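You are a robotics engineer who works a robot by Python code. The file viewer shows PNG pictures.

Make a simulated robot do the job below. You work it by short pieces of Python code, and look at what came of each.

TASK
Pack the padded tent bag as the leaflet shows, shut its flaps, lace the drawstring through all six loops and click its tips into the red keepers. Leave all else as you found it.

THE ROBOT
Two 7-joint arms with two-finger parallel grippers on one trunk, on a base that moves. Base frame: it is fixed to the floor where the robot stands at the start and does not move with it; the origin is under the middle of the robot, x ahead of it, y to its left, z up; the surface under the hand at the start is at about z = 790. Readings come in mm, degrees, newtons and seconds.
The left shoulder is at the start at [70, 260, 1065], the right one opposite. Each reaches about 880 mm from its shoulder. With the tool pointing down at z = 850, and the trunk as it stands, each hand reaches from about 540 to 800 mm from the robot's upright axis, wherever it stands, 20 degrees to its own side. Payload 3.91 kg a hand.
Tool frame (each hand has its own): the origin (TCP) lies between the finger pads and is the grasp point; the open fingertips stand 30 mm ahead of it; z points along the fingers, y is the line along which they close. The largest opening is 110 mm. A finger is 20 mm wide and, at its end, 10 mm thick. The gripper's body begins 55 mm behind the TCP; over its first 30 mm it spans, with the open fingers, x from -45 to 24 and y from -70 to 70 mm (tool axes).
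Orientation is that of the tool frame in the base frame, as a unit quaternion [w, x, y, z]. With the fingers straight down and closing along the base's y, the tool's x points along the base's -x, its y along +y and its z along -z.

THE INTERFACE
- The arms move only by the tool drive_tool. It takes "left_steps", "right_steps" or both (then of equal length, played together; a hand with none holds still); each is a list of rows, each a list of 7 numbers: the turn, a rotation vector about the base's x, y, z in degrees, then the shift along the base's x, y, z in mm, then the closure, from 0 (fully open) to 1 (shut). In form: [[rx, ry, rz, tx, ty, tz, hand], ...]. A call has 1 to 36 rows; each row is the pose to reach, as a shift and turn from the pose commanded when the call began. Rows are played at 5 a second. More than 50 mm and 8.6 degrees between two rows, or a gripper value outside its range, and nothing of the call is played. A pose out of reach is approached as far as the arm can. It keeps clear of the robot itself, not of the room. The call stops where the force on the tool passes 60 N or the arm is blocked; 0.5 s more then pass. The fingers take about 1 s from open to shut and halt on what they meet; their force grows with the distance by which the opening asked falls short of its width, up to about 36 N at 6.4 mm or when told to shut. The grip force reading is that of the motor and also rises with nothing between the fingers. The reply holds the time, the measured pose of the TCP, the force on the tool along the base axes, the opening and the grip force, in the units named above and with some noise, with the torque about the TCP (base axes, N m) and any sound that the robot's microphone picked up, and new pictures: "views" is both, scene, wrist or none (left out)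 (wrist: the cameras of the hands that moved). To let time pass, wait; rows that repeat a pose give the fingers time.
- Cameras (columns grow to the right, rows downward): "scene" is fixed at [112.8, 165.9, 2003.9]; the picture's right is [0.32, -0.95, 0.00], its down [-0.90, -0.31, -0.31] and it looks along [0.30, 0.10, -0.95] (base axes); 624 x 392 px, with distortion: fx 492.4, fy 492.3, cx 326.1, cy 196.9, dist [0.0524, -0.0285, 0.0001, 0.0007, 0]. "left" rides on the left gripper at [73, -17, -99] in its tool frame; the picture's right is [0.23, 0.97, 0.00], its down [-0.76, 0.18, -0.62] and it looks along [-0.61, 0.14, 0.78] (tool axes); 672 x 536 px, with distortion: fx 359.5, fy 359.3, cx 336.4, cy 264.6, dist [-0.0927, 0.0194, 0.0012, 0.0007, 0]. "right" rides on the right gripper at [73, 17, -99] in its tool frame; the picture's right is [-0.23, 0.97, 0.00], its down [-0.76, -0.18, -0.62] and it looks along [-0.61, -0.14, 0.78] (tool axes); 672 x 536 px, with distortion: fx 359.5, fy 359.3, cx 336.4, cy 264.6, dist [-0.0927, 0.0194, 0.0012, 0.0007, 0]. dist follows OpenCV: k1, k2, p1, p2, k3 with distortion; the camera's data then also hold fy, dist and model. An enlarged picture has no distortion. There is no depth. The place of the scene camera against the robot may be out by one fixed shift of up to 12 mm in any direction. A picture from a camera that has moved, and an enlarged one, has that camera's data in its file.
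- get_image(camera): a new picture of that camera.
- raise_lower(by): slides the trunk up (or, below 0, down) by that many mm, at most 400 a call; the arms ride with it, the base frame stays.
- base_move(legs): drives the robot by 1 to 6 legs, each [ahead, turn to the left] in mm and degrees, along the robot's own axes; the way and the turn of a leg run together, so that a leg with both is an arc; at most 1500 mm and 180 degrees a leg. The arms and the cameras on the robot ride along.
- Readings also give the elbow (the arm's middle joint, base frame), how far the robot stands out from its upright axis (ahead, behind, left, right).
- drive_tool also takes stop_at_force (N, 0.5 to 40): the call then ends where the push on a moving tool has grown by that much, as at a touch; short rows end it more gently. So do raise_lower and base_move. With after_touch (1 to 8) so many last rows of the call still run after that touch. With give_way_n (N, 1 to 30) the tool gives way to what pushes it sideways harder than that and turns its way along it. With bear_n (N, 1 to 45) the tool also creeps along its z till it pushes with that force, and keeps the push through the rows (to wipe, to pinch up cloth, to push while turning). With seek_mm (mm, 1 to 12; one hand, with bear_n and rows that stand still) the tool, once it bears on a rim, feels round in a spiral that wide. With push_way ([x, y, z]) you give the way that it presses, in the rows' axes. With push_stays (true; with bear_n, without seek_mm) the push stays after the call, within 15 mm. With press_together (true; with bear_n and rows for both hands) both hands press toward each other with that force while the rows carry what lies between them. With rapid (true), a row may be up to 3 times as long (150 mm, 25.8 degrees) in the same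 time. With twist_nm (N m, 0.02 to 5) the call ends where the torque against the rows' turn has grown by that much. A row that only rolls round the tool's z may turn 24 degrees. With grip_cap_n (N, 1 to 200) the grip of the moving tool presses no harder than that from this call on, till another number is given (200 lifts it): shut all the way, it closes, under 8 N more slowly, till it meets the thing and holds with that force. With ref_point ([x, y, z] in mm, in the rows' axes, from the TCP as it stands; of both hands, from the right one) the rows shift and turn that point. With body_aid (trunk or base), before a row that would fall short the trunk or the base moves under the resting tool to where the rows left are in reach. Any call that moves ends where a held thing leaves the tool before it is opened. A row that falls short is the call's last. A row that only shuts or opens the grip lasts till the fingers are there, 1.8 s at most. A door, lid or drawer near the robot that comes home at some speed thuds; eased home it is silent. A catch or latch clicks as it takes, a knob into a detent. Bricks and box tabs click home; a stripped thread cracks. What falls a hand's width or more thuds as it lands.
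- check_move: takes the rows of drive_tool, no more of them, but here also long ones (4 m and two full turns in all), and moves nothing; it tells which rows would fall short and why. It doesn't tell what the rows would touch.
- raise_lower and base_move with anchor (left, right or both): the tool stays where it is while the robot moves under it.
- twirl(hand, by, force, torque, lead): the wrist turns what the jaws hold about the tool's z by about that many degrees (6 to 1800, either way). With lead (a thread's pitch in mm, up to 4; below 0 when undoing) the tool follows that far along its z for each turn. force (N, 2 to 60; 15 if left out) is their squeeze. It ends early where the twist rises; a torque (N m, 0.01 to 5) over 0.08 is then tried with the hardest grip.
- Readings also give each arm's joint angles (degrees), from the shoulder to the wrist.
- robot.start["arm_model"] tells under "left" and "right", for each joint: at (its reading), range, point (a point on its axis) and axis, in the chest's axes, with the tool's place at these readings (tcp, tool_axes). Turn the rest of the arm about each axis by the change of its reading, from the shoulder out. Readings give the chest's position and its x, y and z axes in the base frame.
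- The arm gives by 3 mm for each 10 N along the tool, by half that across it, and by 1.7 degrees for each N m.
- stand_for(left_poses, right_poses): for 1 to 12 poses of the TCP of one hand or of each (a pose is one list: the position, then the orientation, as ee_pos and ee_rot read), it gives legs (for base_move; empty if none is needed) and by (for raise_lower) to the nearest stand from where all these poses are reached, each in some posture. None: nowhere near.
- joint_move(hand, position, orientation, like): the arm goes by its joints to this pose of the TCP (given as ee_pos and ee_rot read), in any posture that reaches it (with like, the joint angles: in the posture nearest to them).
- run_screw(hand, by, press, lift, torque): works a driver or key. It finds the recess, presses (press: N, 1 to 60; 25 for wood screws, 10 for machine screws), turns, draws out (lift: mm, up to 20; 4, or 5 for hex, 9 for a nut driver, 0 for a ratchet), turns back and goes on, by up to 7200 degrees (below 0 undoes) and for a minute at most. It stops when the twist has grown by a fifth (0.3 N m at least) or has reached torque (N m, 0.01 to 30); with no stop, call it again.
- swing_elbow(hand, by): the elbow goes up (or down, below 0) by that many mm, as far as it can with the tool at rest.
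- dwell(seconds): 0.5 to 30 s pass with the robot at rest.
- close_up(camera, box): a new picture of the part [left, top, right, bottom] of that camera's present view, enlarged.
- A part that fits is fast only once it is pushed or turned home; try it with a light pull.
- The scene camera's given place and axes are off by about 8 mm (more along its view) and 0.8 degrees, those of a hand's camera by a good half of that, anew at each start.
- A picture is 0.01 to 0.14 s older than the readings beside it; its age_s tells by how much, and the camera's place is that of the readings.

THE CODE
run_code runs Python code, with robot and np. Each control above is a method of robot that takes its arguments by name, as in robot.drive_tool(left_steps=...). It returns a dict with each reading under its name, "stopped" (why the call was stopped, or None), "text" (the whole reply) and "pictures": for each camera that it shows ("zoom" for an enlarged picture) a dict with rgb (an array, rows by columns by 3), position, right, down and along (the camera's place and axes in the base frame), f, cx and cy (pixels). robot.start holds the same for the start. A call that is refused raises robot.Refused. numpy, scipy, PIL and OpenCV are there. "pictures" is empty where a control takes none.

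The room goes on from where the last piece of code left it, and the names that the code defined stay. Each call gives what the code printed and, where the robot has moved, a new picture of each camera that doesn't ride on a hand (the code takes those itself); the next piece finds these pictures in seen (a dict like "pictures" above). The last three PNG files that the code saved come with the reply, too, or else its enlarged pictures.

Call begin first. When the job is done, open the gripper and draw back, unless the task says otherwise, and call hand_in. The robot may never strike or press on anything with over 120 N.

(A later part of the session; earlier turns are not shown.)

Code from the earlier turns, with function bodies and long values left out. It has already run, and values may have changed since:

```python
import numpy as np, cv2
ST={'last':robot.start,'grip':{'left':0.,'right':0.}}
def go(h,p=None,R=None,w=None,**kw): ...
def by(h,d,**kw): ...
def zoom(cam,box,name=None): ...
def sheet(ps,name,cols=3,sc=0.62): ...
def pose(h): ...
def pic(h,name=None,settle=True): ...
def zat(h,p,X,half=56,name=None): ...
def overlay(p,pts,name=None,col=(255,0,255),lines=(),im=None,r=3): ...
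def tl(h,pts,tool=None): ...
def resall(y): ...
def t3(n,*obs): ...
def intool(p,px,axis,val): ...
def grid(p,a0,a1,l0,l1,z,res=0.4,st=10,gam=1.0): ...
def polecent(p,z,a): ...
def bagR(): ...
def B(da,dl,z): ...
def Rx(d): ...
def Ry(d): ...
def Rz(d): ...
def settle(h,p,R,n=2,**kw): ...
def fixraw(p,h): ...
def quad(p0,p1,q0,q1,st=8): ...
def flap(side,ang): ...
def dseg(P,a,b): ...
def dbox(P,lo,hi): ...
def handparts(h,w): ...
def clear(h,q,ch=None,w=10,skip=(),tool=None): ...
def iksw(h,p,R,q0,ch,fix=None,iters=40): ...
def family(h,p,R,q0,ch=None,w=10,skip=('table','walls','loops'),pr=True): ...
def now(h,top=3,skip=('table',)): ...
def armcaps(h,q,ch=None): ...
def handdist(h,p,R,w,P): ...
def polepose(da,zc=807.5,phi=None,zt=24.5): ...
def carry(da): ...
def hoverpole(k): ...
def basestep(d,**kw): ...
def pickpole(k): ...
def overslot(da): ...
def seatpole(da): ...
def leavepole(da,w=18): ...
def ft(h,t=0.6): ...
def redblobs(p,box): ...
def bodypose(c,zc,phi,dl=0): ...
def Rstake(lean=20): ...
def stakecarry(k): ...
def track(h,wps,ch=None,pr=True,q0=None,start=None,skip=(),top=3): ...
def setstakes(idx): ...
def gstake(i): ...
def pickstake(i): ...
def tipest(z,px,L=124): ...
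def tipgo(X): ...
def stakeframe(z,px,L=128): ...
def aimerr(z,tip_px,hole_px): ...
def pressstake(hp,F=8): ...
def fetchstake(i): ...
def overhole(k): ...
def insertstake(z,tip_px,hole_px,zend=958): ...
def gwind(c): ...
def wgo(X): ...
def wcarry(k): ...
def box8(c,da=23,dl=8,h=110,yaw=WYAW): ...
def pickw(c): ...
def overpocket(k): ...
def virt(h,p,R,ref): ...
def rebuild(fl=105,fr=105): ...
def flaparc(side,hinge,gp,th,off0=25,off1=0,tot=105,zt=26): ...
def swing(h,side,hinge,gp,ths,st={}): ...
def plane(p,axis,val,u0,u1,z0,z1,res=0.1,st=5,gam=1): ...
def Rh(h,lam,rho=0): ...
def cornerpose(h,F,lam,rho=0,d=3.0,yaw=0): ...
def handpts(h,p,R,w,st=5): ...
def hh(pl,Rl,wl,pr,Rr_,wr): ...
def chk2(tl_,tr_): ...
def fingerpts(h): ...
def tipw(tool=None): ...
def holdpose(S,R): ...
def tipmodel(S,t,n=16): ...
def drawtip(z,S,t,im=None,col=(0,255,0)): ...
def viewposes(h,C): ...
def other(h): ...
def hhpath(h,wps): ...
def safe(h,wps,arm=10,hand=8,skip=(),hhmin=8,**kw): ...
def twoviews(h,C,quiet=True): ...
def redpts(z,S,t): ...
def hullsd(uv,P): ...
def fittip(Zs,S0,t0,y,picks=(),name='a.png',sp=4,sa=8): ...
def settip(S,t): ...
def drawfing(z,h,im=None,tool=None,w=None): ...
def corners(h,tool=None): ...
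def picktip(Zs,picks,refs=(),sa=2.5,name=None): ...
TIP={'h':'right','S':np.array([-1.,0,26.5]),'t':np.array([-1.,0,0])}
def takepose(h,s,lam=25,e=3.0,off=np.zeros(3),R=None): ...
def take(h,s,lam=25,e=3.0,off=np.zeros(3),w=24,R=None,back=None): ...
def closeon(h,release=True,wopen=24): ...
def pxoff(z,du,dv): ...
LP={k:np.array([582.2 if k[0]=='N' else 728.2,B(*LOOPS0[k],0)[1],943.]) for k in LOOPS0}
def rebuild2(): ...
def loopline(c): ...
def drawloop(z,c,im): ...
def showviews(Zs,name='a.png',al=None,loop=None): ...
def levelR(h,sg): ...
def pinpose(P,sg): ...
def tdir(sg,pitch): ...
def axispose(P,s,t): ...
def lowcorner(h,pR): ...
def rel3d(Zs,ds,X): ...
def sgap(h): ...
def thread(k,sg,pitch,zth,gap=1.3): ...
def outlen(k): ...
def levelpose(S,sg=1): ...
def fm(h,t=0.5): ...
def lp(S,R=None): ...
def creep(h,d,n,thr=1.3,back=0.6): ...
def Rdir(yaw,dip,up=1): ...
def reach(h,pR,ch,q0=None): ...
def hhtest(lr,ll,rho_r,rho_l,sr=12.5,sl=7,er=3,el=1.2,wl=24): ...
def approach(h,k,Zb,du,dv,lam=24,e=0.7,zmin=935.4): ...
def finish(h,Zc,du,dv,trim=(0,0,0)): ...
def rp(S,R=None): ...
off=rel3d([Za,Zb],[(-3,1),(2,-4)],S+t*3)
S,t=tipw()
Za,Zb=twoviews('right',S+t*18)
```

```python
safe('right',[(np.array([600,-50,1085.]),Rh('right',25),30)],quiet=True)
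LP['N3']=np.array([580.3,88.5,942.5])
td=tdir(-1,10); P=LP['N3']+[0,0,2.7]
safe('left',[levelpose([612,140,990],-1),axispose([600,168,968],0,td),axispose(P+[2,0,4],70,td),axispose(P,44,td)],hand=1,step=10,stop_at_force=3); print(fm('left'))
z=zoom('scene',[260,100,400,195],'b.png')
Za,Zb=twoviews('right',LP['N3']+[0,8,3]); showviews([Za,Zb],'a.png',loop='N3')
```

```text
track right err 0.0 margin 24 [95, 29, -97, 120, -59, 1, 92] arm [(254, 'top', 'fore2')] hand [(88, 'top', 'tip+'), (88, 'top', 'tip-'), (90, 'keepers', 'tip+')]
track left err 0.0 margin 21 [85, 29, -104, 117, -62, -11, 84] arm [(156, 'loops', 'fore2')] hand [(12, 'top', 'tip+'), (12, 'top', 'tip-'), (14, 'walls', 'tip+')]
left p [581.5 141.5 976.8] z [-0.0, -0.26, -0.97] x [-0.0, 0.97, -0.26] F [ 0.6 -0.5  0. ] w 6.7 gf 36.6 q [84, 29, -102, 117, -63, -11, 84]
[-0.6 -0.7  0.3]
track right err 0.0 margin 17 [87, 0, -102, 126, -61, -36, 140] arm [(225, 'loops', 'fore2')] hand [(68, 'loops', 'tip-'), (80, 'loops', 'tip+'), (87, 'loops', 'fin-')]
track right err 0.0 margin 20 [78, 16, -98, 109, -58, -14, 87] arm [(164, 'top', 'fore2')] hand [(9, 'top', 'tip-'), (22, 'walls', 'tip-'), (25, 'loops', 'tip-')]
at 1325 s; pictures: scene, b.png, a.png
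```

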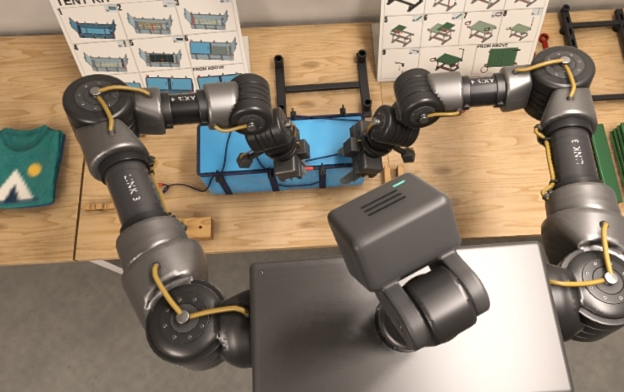

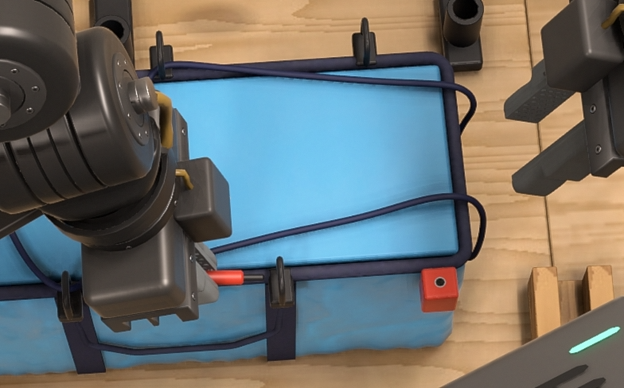

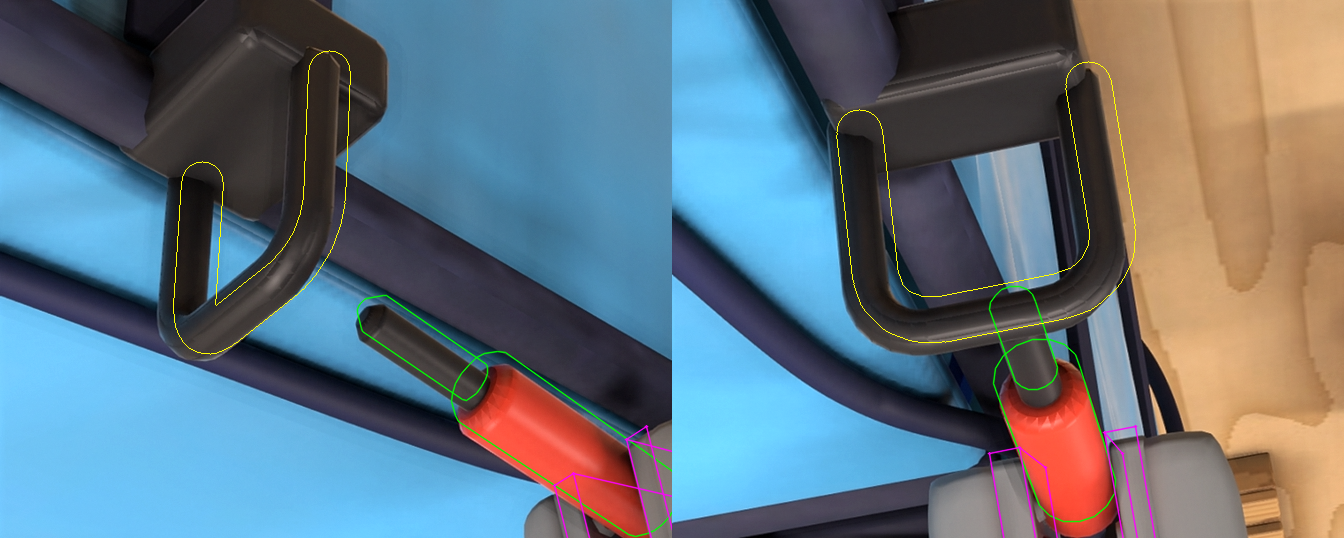

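```python
d=rel3d([Za,Zb],[(-16,-5),(-13,-8)],LP['N3']); LP['N3']=LP['N3']+d
s=thread('N3',-1,10,2.4)
p=pic('left'); z=zat('left',p,tipw()[0],half=130)
p=pic('right'); Zb=zat('right',p,LP['N3'],half=56)
S,t=tipw(); im=drawloop(Zb,LP['N3'],drawfing(Zb,'left',drawtip(Zb,S,t,cv2.convertScaleAbs(Zb['rgb'],alpha=1.1))))
sheet([im,cv2.convertScaleAbs(z['rgb'],alpha=1.4)],'a.png',cols=2,sc=1)
```

```text
rel [ 0.9 -1.  -0.4] resid px [ 0.  -0.1 -0.   0.1]
station in the loop 11.0, low corner 938.6
left p [580.9 108.8 970.4] z [-0.0, -0.26, -0.97] x [-0.0, 0.97, -0.26] F [-0.9  0.3  0.7] w 6.7 gf 36.2 q [82, 24, -102, 114, -64, -12, 86]
at 1329 s; pictures: scene, a.png
```

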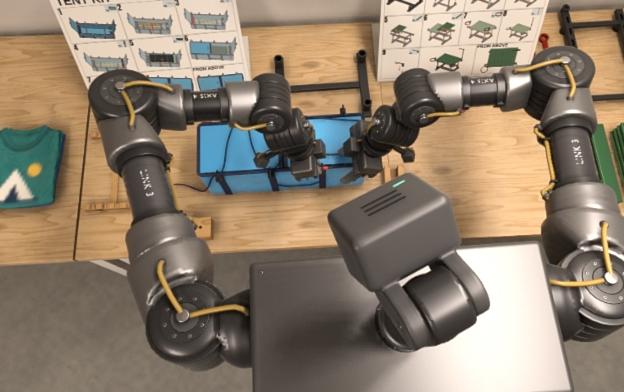

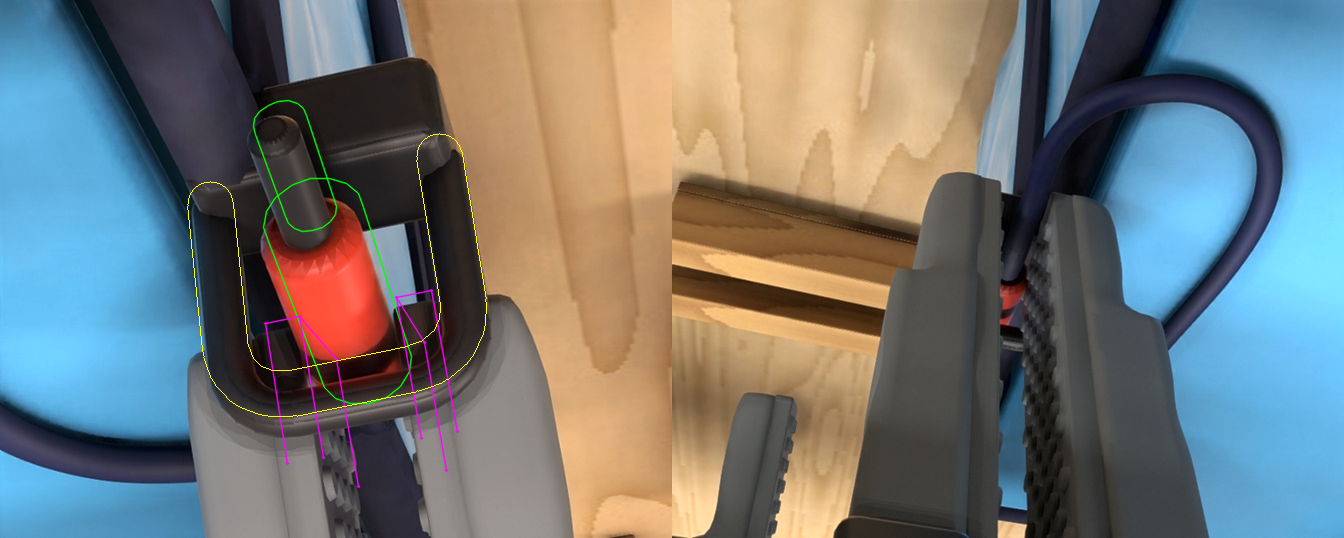

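```python
P=LP['N3']+[0,0,3.1]
r=go('left',*axispose(P,s,tdir(-1,1.0)),astep=2,step=3,stop_at_force=2.5); print(lowcorner('left',pose('left')))
creep('left',(0,-1,0),5,back=0.8)
p=pic('right'); Zb=zat('right',p,LP['N3'],half=56); showviews([Zb],'a.png',loop='N3')
```

```text
left p [581.6 111.  967.3] z [0.0, -0.4, -0.92] x [0.0, 0.92, -0.4] F [ 0.   0.5 -0.4] w 6.7 gf 36.2 q [78, 31, -100, 115, -56, -12, 78]
935.815291498214
 creep 1 0.7 0.3 [ 1.   0.5 -1.6]
 creep 2 0.8 2.4 [-0.5  2.6  0.3]
at 1334 s; pictures: scene, a.png
```

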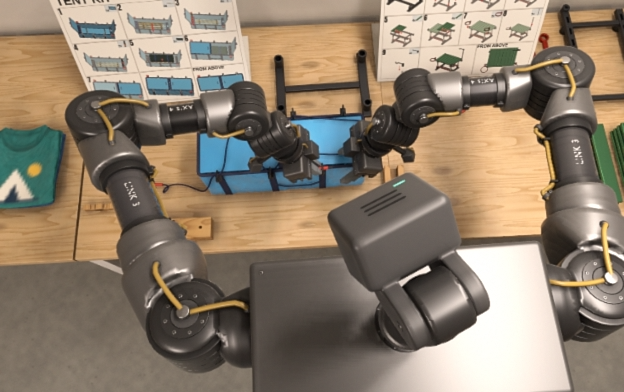

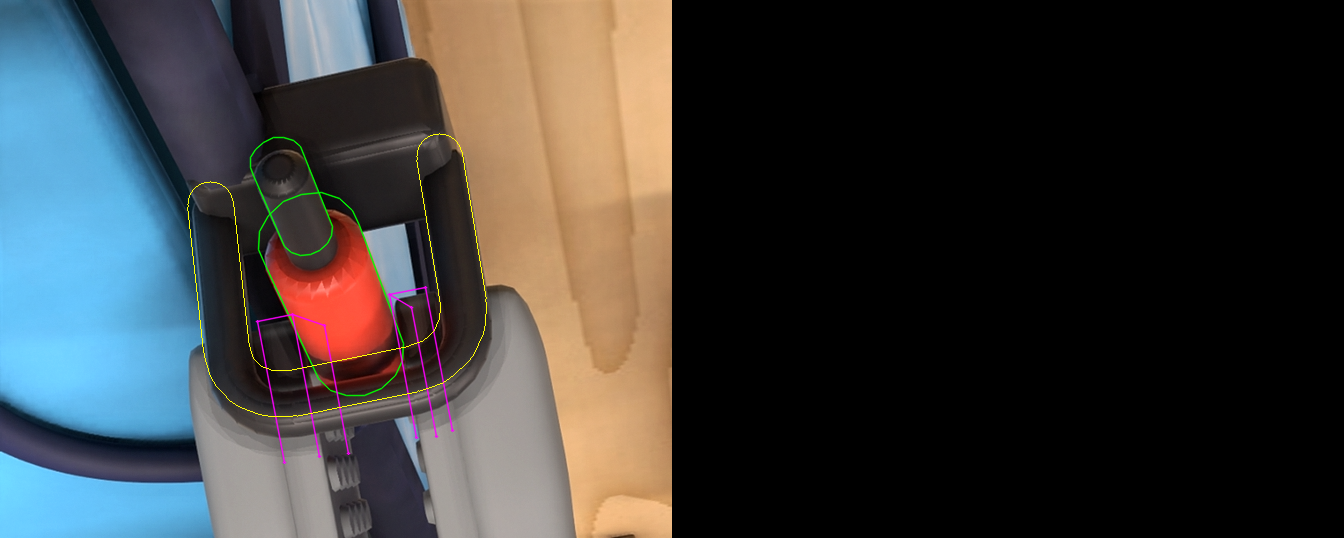

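```python
Zc=approach('right','N3',Zb,4,15,lam=24,e=0.9,zmin=936.0)
```

```text
off [-0.1  0.6  1.1] low corner 937.1919199354895
hand-hand (8.4, 'tip-')
track right err 0.0 margin 25 [78, 11, -98, 104, -58, -15, 88] arm [(159, 'top', 'fore2')] hand [(4, 'top', 'tip-'), (7, 'walls', 'tip-'), (8, 'loops', 'tip+')]
[-0.3 -0.3  0.2] [ 1.6  0.3 -0.2]
 creep 1 1.1 -0.6 [-1.   0.3 -0.3]
 creep 2 1.3 -0.5 [0.1 0.2 0.3]
 creep 3 2.1 -1.1 [ 0.4  0.8 -0.7]
 creep 4 3.6 1.4 [-0.1 -1.8  0.5]
[ 0.1 -0.6 -0.1]
corner station 13.155845275606522 corner-axis [ 0.1 -0.   0.2] low 937.0658425290868
at 1344 s; pictures: scene, a.png
```

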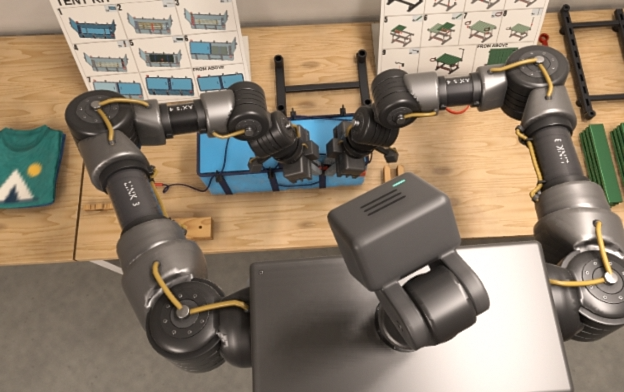

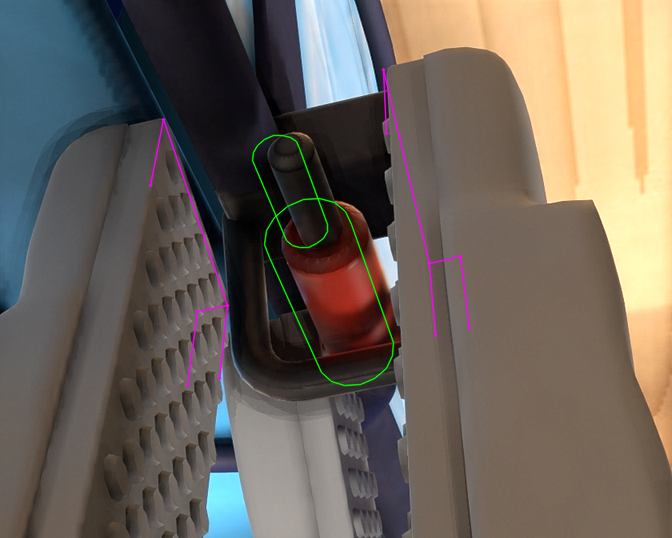

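```python
r=finish('right',Zc,17,-1,(-1.4,0,-1.0))
p=pic('left','a.png'); z1=zoom('scene',[260,100,400,195],'b.png')
```

```text
right w 6.4 gf 35.9 F [0.  2.7 0.5]
other F [ 1.2 -1.  -0.4] w 6.7
left w 20.5 gf 0.2 F [ 0.1 -0.3 -0.5]
holder w 6.4 TIP [-22.8   0.   34.2] [0.92, 0.0, -0.39]
right p [580.2  29.5 973.6] z [0.0, 0.4, -0.91] x [-0.0, -0.91, -0.4] F [-0.9 -1.5 -0.2] w 6.4 gf 35.7 q [78, 15, -98, 108, -58, -14, 87]
at 1352 s; pictures: scene, a.png, b.png
```

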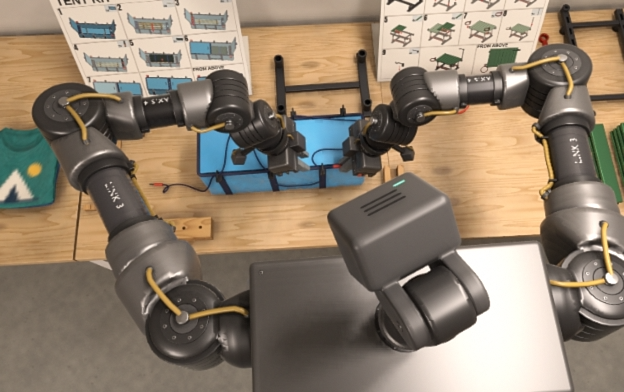

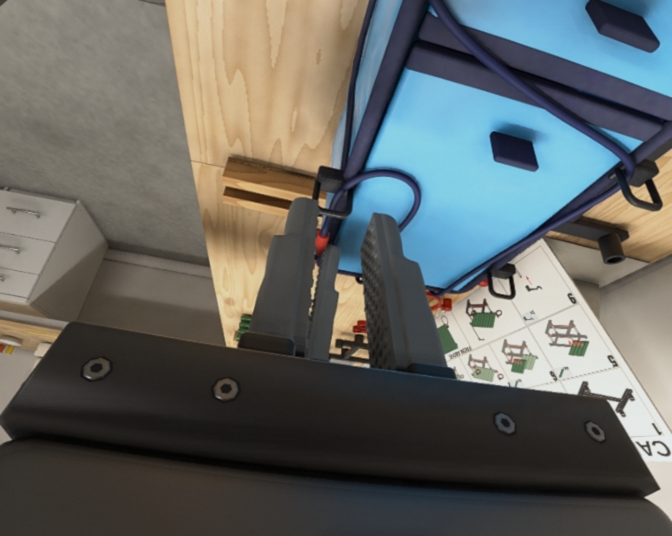

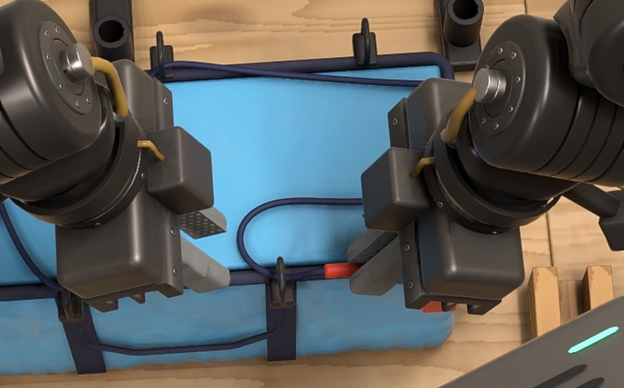

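```python
safe('left',[(np.array([620,260,1090.]),Rh('left',25),30)],quiet=True)
Rr=pose('right')[1]
r=safe('right',[rp([582,20,975]),rp([590,-70,1000]),rp([600,-160,1010],Rh('right',21))],step=8,stop_at_force=3.5); print(outlen('N3'))
z1=zoom('scene',[260,100,420,215],'a.png')
if not r['stopped']:
    r=safe('right',[rp([612,-370,1010],Rh('right',15))],step=8,stop_at_force=3.5); print(outlen('N3'))
    z2=zoom('scene',[260,100,420,215],'b.png')
```

```text
track left err 0.0 margin 21 [95, 52, -98, 117, -63, 12, 66] arm [(196, 'loops', 'fore2')] hand [(54, 'tabs', 'tip+'), (61, 'top', 'tip+'), (62, 'top', 'tip-')]
track right err 0.0 margin 22 [87, 48, -99, 120, -62, 0, 71] arm [(175, 'top', 'fore2')] hand [(16, 'top', 'tip+'), (16, 'top', 'tip-'), (19, 'keepers', 'tip+')]
right p [ 600.8 -192.8 1033.7] z [-0.0, 0.36, -0.93] x [0.0, -0.93, -0.36] F [-0.2  1.  -0.7] w 6.4 gf 36.1 q [84, 48, -96, 119, -62, -1, 69]
257.1586034339469
track right err 0.0 margin 15 [91, 67, -103, 104, -69, 10, 38] arm [(332, 'top', 'fore2')] hand [(192, 'top', 'tip+'), (192, 'top', 'tip-'), (200, 'walls', 'tip+')]
right p [ 613.4 -400.  1037.8] z [0.0, 0.26, -0.97] x [0.0, -0.97, -0.26] F [0.5 0.8 0.5] w 6.4 gf 36.2 q [87, 67, -97, 104, -72, 9, 38]
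463.39449105492395
at 1373 s; pictures: scene, a.png, b.png
```

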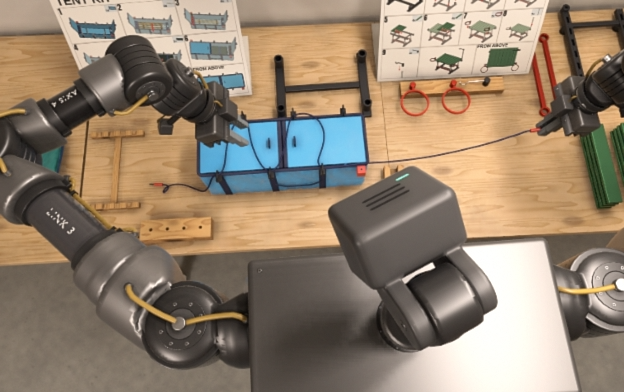

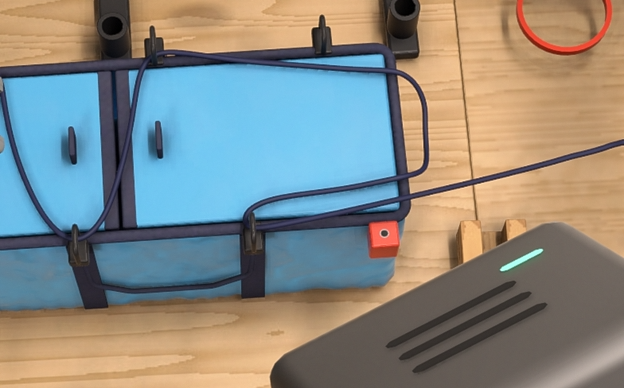

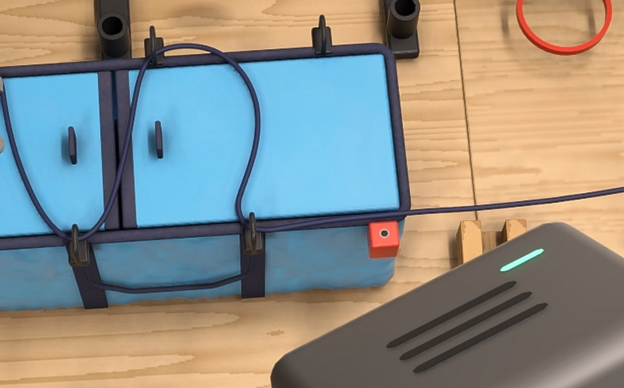

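```python
r=safe('right',[rp([620,-415,1005],Rh('right',14))],step=6,stop_at_force=3); print(outlen('N3'))
z2=zoom('scene',[190,100,380,215],'b.png')
```

```text
track right err 0.0 margin 13 [92, 68, -104, 96, -71, 11, 30] arm [(376, 'leaflet', 'fore2')] hand [(212, 'table', 'tip+'), (212, 'table', 'tip-'), (236, 'table', 'fin+')]
right p [ 619.4 -445.5 1033.4] z [0.0, 0.24, -0.97] x [0.0, -0.97, -0.24] F [ 0.2  0.3 -0.4] w 6.4 gf 36.4 q [87, 68, -97, 96, -73, 10, 29]
508.0003249810105
at 1375 s; pictures: scene, b.png
```

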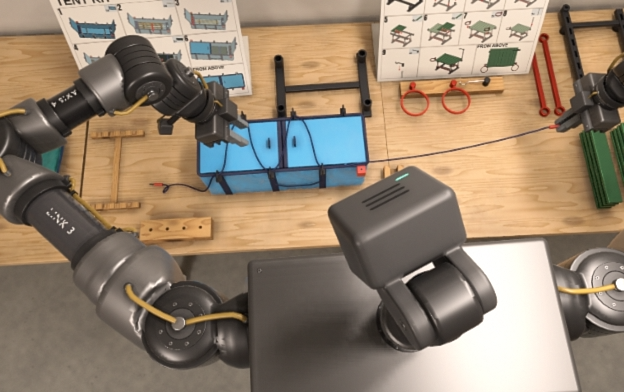

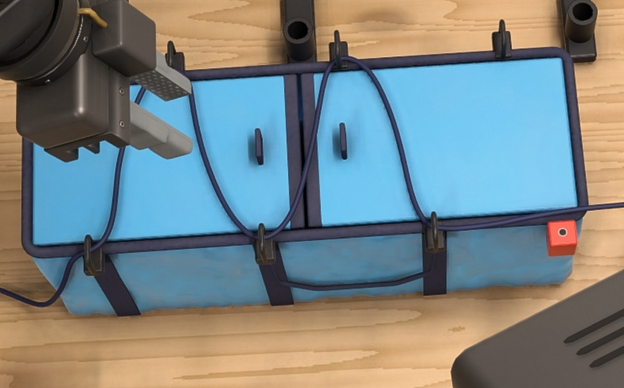

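```python
r=safe('right',[rp([665,-280,1040],Rh('right',18)),rp([685,-100,1065],Rh('right',22)),levelpose([680,45,1010],-1)],step=15,stop_at_force=4)
z=zoom('scene',[260,90,460,215],'b.png')
S,t=tipw(); Za,Zb=twoviews('left',S+t*8); showviews([Za,Zb],'a.png')
```

```text
track right err 0.0 margin 13 [86, 15, -99, 92, -58, 2, 77] arm [(221, 'loops', 'fore2')] hand [(55, 'loops', 'tip-'), (60, 'loops', 'tip+'), (68, 'top', 'tip+')]
right p [ 679.    12.3 1033.5] z [-0.0, 0.39, -0.92] x [0.01, -0.92, -0.39] F [ 0.2  0.3 -0.1] w 6.4 gf 35.8 q [84, 15, -94, 91, -63, 0, 75]
hand-hand (15.9, 'tip+')
track left err 0.0 margin 20 [90, 22, -95, 123, -58, -19, 117] arm [(254, 'loops', 'fore2')] hand [(105, 'loops', 'tip-'), (108, 'loops', 'tip+'), (111, 'tabs', 'tip+')]
hand-hand (20.1, 'fin+')
track left err 0.0 margin 25 [86, 26, -97, 97, -58, 4, 70] arm [(210, 'loops', 'fore2')] hand [(70, 'loops', 'tip-'), (71, 'loops', 'tip+'), (73, 'top', 'tip+')]
at 1400 s; pictures: scene, b.png, a.png
```

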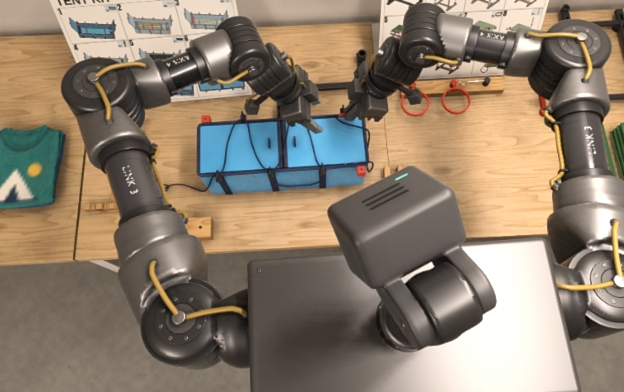

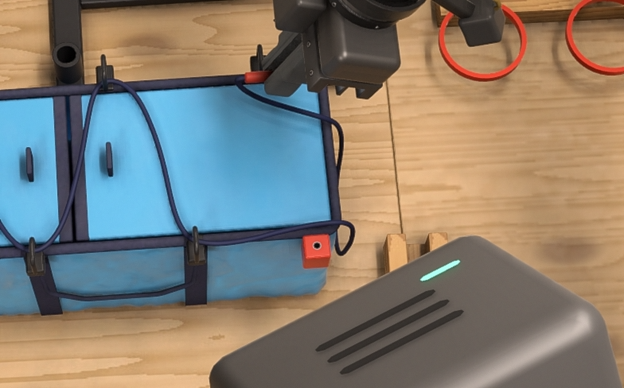

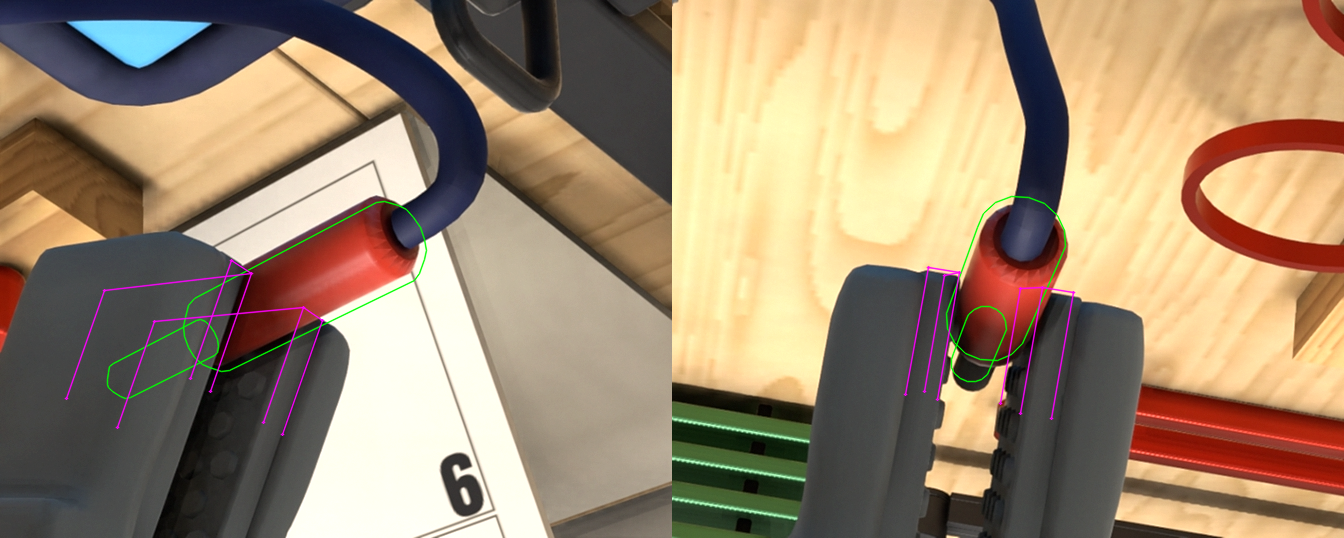

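```python
S,t=tipw(); print(sgap('right'))
off=rel3d([Za,Zb],[(-7,-4),(1,6)],S+t*3)
take('left',7,lam=25,e=1.3,off=off); TIP['off']=off
closeon('left'); by('right',(0,-30,15),quiet=True)
print(sgap('left'))
S,t=tipw(); Za,Zb=twoviews('right',S+t*18); showviews([Za,Zb],'a.png')
```

```text
13.390482960441329
rel [ 0.  -0.6 -0.2] resid px [ 0.7  5.4 -1.8 -5.1]
hand-hand (17.6, 'tip+')
track left err 0.0 margin 26 [87, 22, -97, 96, -58, 3, 73] arm [(211, 'loops', 'fore2')] hand [(69, 'loops', 'tip+'), (76, 'top', 'tip+'), (76, 'top', 'tip-')]
left w 6.4 gf 35.6 F [ 1.5 -0.6 -0.2]
other F [-1.6 -0.5  0.5] w 6.4
right w 23.7 gf 0.0 F [ 0.3 -0.7 -0.2]
holder w 6.4 TIP [-3.9  0.  25.8] [-0.91, 0.0, 0.42]
7.32184102229658
hand-hand (21.2, 'tip-')
track right err 0.0 margin 23 [90, 19, -95, 121, -58, -20, 120] arm [(254, 'loops', 'fore2')] hand [(87, 'loops', 'tip-'), (93, 'top', 'tip+'), (93, 'top', 'tip-')]
track right err 0.0 margin 25 [86, 24, -97, 97, -58, 2, 73] arm [(244, 'top', 'fore2')] hand [(75, 'loops', 'tip-'), (75, 'top', 'tip+'), (75, 'top', 'tip-')]
at 1410 s; pictures: scene, a.png
```

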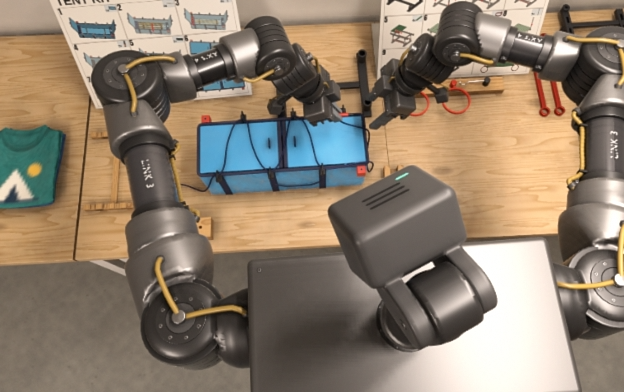

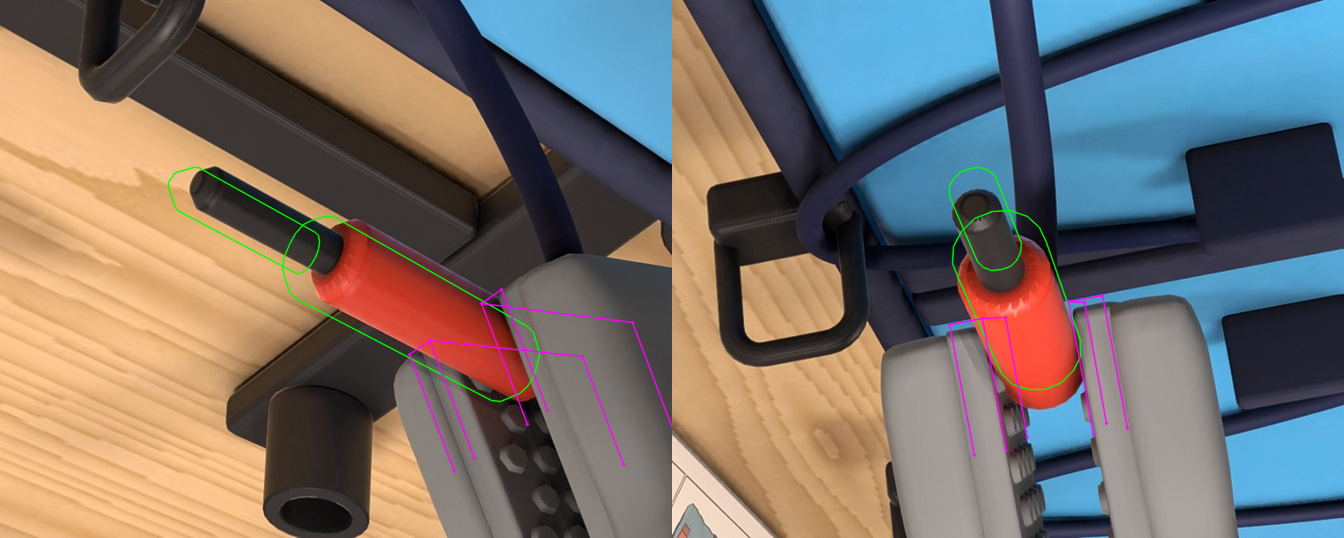

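```python
S,t=tipw(); d=rel3d([Za,Zb],[(19,11),(3,16)],S+t*22)
dS=pose('left')[1].T@d; dS[1]=0; TIP['S']=TIP['S']+dS; print(TIP,sgap('left'))
safe('right',[(np.array([700,-100,1085.]),Rh('right',25),30)],quiet=True)
LP['F3']=np.array([727.3,29.0,942.5])
td=tdir(-1,10); P=LP['F3']+[0,0,2.6]
safe('left',[levelpose([700,90,985],-1),axispose([730,118,966],0,td),axispose([745,116,958],0,td),axispose(P+[3,0,2],65,td),axispose(P,44,td)],hand=1,step=10,stop_at_force=3); print(fm('left'))
z=zoom('scene',[260,90,400,185],'b.png')
Za,Zb=twoviews('right',LP['F3']+[0,8,3]); showviews([Za,Zb],'a.png',loop='F3')
```

```text
rel [0.  1.8 0.4] resid px [-0.4  2.8  1.  -2.5]
{'h': 'left', 'S': array([-2.4,  0. , 24.7]), 't': array([-0.9,  0. ,  0.4]), 'off': 0} 9.09813403282899
track right err 0.0 margin 24 [92, 31, -98, 98, -59, 10, 69] arm [(260, 'top', 'fore2')] hand [(90, 'top', 'tip+'), (90, 'top', 'tip-'), (94, 'loops', 'tip-')]
track left err 0.0 margin 22 [83, 13, -102, 75, -62, 4, 62] arm [(155, 'loops', 'fore2')] hand [(11, 'top', 'tip+'), (11, 'top', 'tip-'), (13, 'walls', 'tip-')]
left p [727.1  80.3 975.1] z [-0.0, -0.26, -0.96] x [0.0, 0.96, -0.26] F [ 0.3 -0.1 -0.4] w 6.4 gf 35.9 q [84, 12, -104, 75, -60, 5, 63]
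[ 1.  -0.8  0.3]
track right err 0.0 margin 24 [78, 18, -91, 106, -56, -22, 101] arm [(211, 'top', 'fore2')] hand [(67, 'top', 'tip+'), (67, 'top', 'tip-'), (71, 'loops', 'tip-')]
track right err 0.0 margin 27 [78, 18, -95, 77, -57, 4, 58] arm [(180, 'top', 'fore2')] hand [(10, 'top', 'tip+'), (16, 'walls', 'tip+'), (23, 'loops', 'tip-')]
at 1422 s; pictures: scene, b.png, a.png
```

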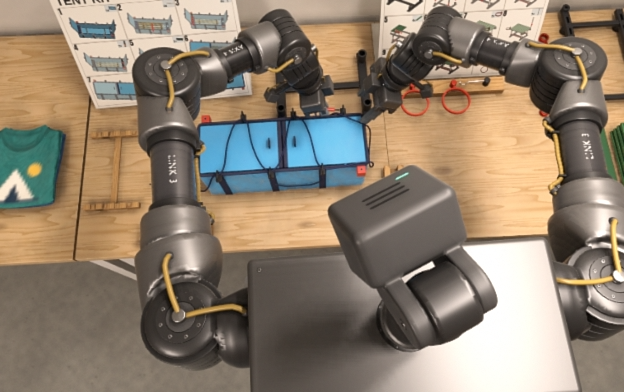

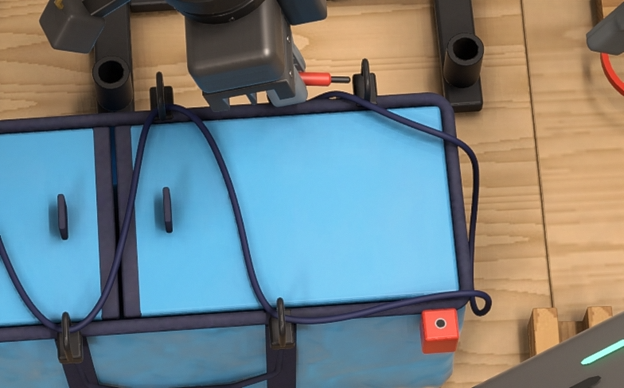

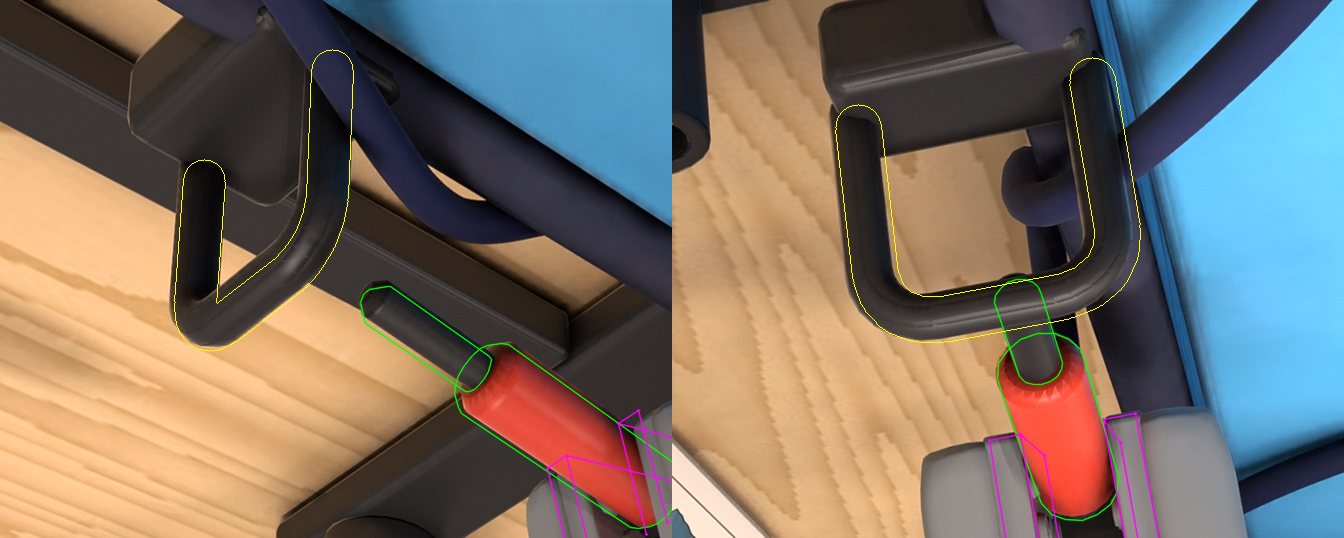

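```python
safe('right',[(np.array([715,-70,1040.]),Rh('right',25),60)],quiet=True,hand=3)
safe('left',[axispose([727,90,985],0,td),axispose([660,95,985],0,td),axispose([640,105,968],0,td),axispose([690,122,962],0,td),axispose([724,112,956],0,td),axispose(P+[0,0,1],60,td),axispose(P,42,td)],hand=1,step=10,stop_at_force=3); print(fm('left'))
z=zoom('scene',[260,90,400,185],'b.png')
```

```text
track right err 0.0 margin 25 [86, 25, -97, 89, -59, 7, 65] arm [(197, 'top', 'fore2')] hand [(27, 'top', 'tip+'), (33, 'walls', 'tip+'), (41, 'top', 'tip-')]
track left err 0.0 margin 22 [83, 12, -102, 75, -62, 4, 63] arm [(155, 'loops', 'fore2')] hand [(11, 'top', 'tip+'), (11, 'top', 'tip-'), (13, 'walls', 'tip-')]
left p [726.2  79.8 975.5] z [-0.0, -0.26, -0.96] x [0.0, 0.96, -0.26] F [-0.4  0.4 -0.4] w 6.4 gf 36.5 q [83, 12, -103, 74, -61, 4, 62]
[-0.1 -0.7 -0.2]
at 1435 s; pictures: scene, b.png
```

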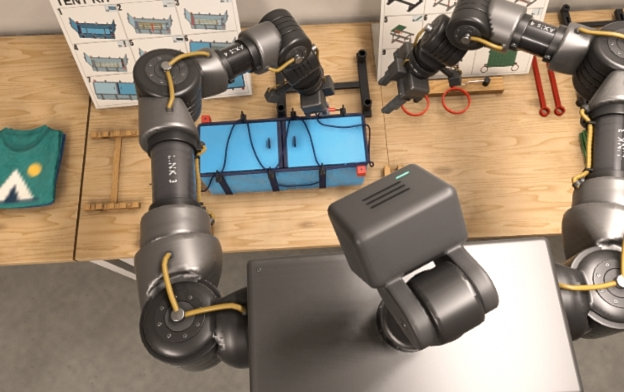

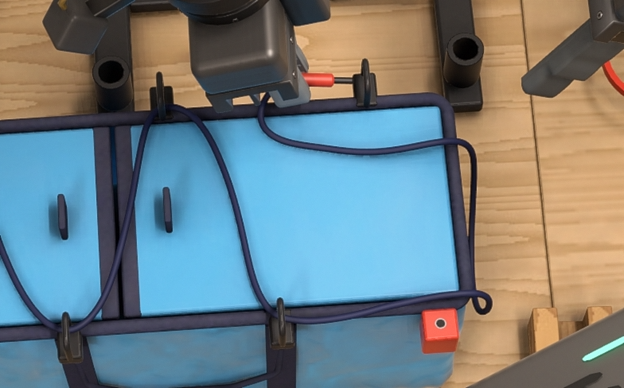

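```python
va,vb=viewposes('right',LP['F3']+[0,8,3]); safe('right',[vb],quiet=True)
LP['F3']=LP['F3']+[0.2,0,0]
s=thread('F3',-1,10,2.4)
p=pic('left'); z=zat('left',p,tipw()[0],half=130)
P=LP['F3']+[0,0,3.1]
if not ST['last']['stopped']:
    r=go('left',*axispose(P,s,tdir(-1,1.5)),astep=2,step=3,stop_at_force=2.5); print(lowcorner('left',pose('left')))
    if not r['stopped']: creep('left',(0,-1,0),5,back=0.7)
p=pic('right'); Zb=zat('right',p,LP['F3'],half=56)
S,t=tipw(); im=drawloop(Zb,LP['F3'],drawfing(Zb,'left',drawtip(Zb,S,t,cv2.convertScaleAbs(Zb['rgb'],alpha=1.1))))
sheet([im,cv2.convertScaleAbs(z['rgb'],alpha=1.4)],'a.png',cols=2,sc=1)
```

```text
track right err 0.0 margin 26 [78, 17, -96, 77, -57, 4, 58] arm [(180, 'top', 'fore2')] hand [(10, 'top', 'tip+'), (16, 'walls', 'tip+'), (35, 'top', 'fin+')]
station in the loop 12.2, low corner 938.7
left p [727.8  49.9 971. ] z [-0.0, -0.26, -0.97] x [-0.0, 0.97, -0.26] F [-0.2  0.6  0.5] w 6.4 gf 36.3 q [82, 8, -103, 70, -61, 4, 63]
left p [727.6  53.3 968.3] z [0.0, -0.4, -0.92] x [0.0, 0.92, -0.4] F [-0.5  0.8  0.3] w 6.4 gf 35.9 q [79, 13, -100, 74, -55, 5, 60]
936.3353519811277
 creep 1 1.5 0.7 [0.2 0.7 0. ]
 creep 2 2.0 1.2 [ 0.3  1.3 -0.2]
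 creep 3 2.5 2.0 [-0.9  2.   0.2]
at 1446 s; pictures: scene, a.png
```

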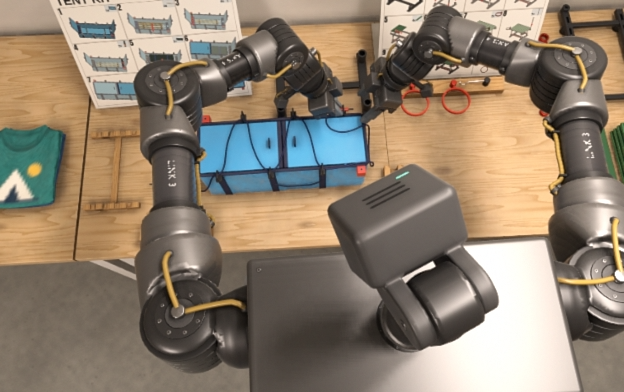

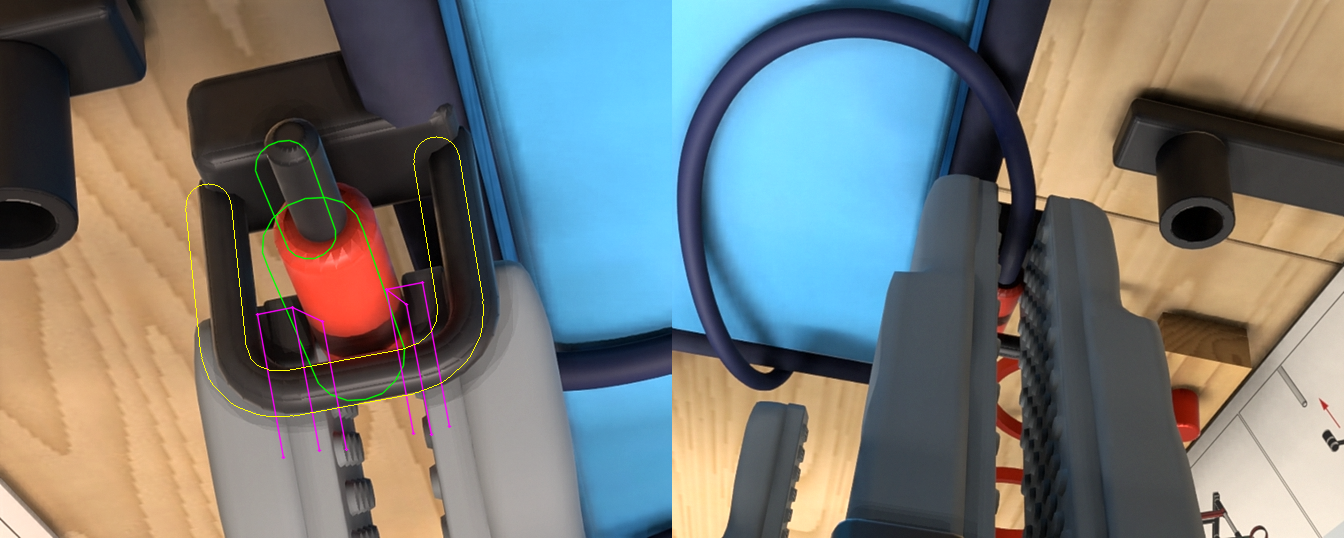

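```python
Zc=approach('right','F3',Zb,13,-17,lam=24,e=0.8,zmin=935.3)
```

```text
off [-1.3 -0.4 -1.1] low corner 935.9904063464355
hand-hand (8.0, 'tip-')
track right err 0.0 margin 26 [77, 13, -96, 73, -57, 3, 59] arm [(163, 'loops', 'fore2')] hand [(3, 'top', 'tip+'), (5, 'loops', 'tip+'), (5, 'loops', 'tip-')]
[-0.1 -0.4 -0.9] [-0.9 -0.3  0.3]
 creep 1 1.2 -0.5 [0.4 0.1 0. ]
 creep 2 2.9 0.2 [ 0.1 -0.6 -0.9]
 creep 3 3.8 -0.2 [-0.3 -0.2 -0.3]
 creep 4 4.4 0.9 [ 0.9 -1.3 -0.3]
   >> stopped in row 1 (right hand): the force on the tool changed by as much as was asked; the commanded pose now lies on the row's line, as far along as the tool got
STOPPED stopped in row 1 (right hand): the force on the tool changed by as much as was asked; the commanded pose now lies on the row's line, as far along as the tool got
 creep 5 4.4 0.6 [-0.3 -1.  -0.4]
[-0.4  0.5 -0. ]
corner station 13.120367285534533 corner-axis [-1.6  0.  -1.9] low 935.9486831585143
at 1455 s; pictures: scene, a.png
```

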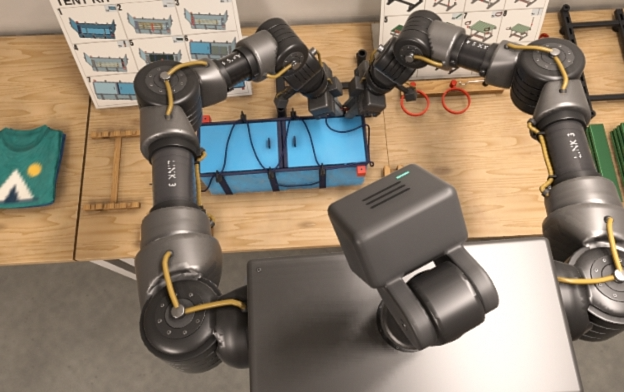

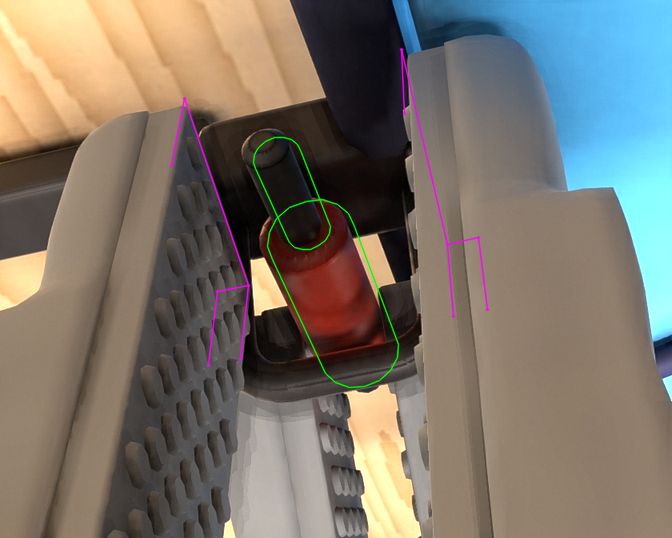

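```python
r=finish('right',Zc,-8,-5,(2.1,0,0))
p=pic('left','a.png'); z1=zoom('scene',[260,90,400,185],'b.png')
```

```text
right w 6.4 gf 36.0 F [ 2.6 -1.   0.4]
other F [-2.5 -0.1 -0.5] w 6.4
left w 19.7 gf 0.0 F [-0.8  0.3  0.2]
holder w 6.4 TIP [-22.4   0.   33.6] [0.92, 0.0, -0.38]
right p [726.9 -29.5 972. ] z [0.0, 0.41, -0.91] x [0.0, -0.91, -0.41] F [ 0.2 -0.2  0.2] w 6.4 gf 36.0 q [78, 17, -96, 77, -57, 4, 59]
at 1464 s; pictures: scene, a.png, b.png
```

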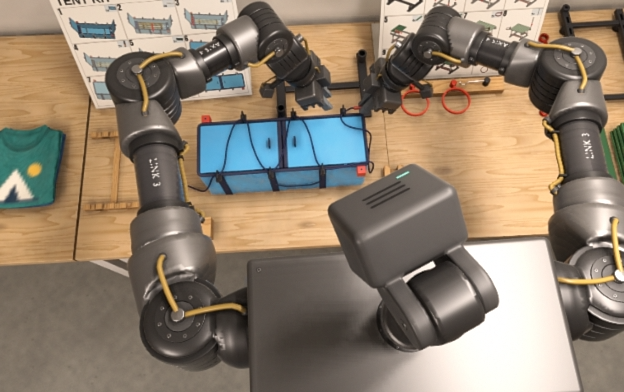

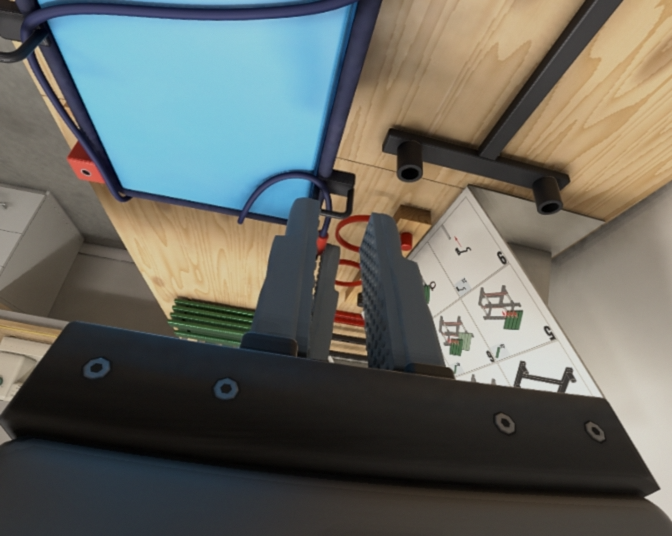

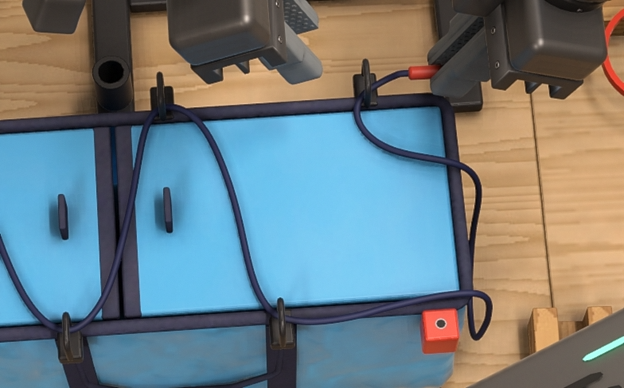

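```python
safe('left',[(np.array([680,230,1090.]),Rh('left',25),30)],quiet=True)
Rr=pose('right')[1]
r=safe('right',[rp([722,-40,975]),rp([705,-140,1000],Rh('right',22))],step=8,stop_at_force=3.5); print(outlen('F3'))
z1=zoom('scene',[260,100,420,215],'a.png')
if not r['stopped']:
    r=safe('right',[rp([680,-275,1005],Rh('right',19))],step=8,stop_at_force=3.5); print(outlen('F3'))
    z2=zoom('scene',[260,100,420,215],'b.png')
```

```text
track left err 0.0 margin 23 [93, 43, -99, 102, -61, 13, 62] arm [(193, 'loops', 'fore2')] hand [(58, 'top', 'tip-'), (59, 'loops', 'tip+'), (60, 'top', 'tip+')]
track right err 0.0 margin 24 [84, 37, -98, 92, -60, 8, 56] arm [(193, 'top', 'fore2')] hand [(23, 'top', 'tip+'), (23, 'top', 'tip-'), (28, 'walls', 'tip+')]
right p [ 704.3 -173.6 1023.6] z [-0.0, 0.38, -0.93] x [-0.0, -0.93, -0.38] F [-0.4 -0.   0. ] w 6.4 gf 35.5 q [82, 37, -95, 92, -62, 6, 55]
180.09742822487587
track right err 0.0 margin 20 [86, 51, -101, 94, -64, 11, 44] arm [(290, 'leaflet', 'fore2')] hand [(168, 'top', 'tip+'), (168, 'top', 'tip-'), (177, 'walls', 'tip+')]
right p [ 680.9 -307.9 1029.7] z [-0.0, 0.33, -0.94] x [-0.0, -0.94, -0.33] F [-0.6  1.1  0.2] w 6.4 gf 35.8 q [83, 52, -96, 93, -67, 10, 43]
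314.1493322268005
at 1479 s; pictures: scene, a.png, b.png
```

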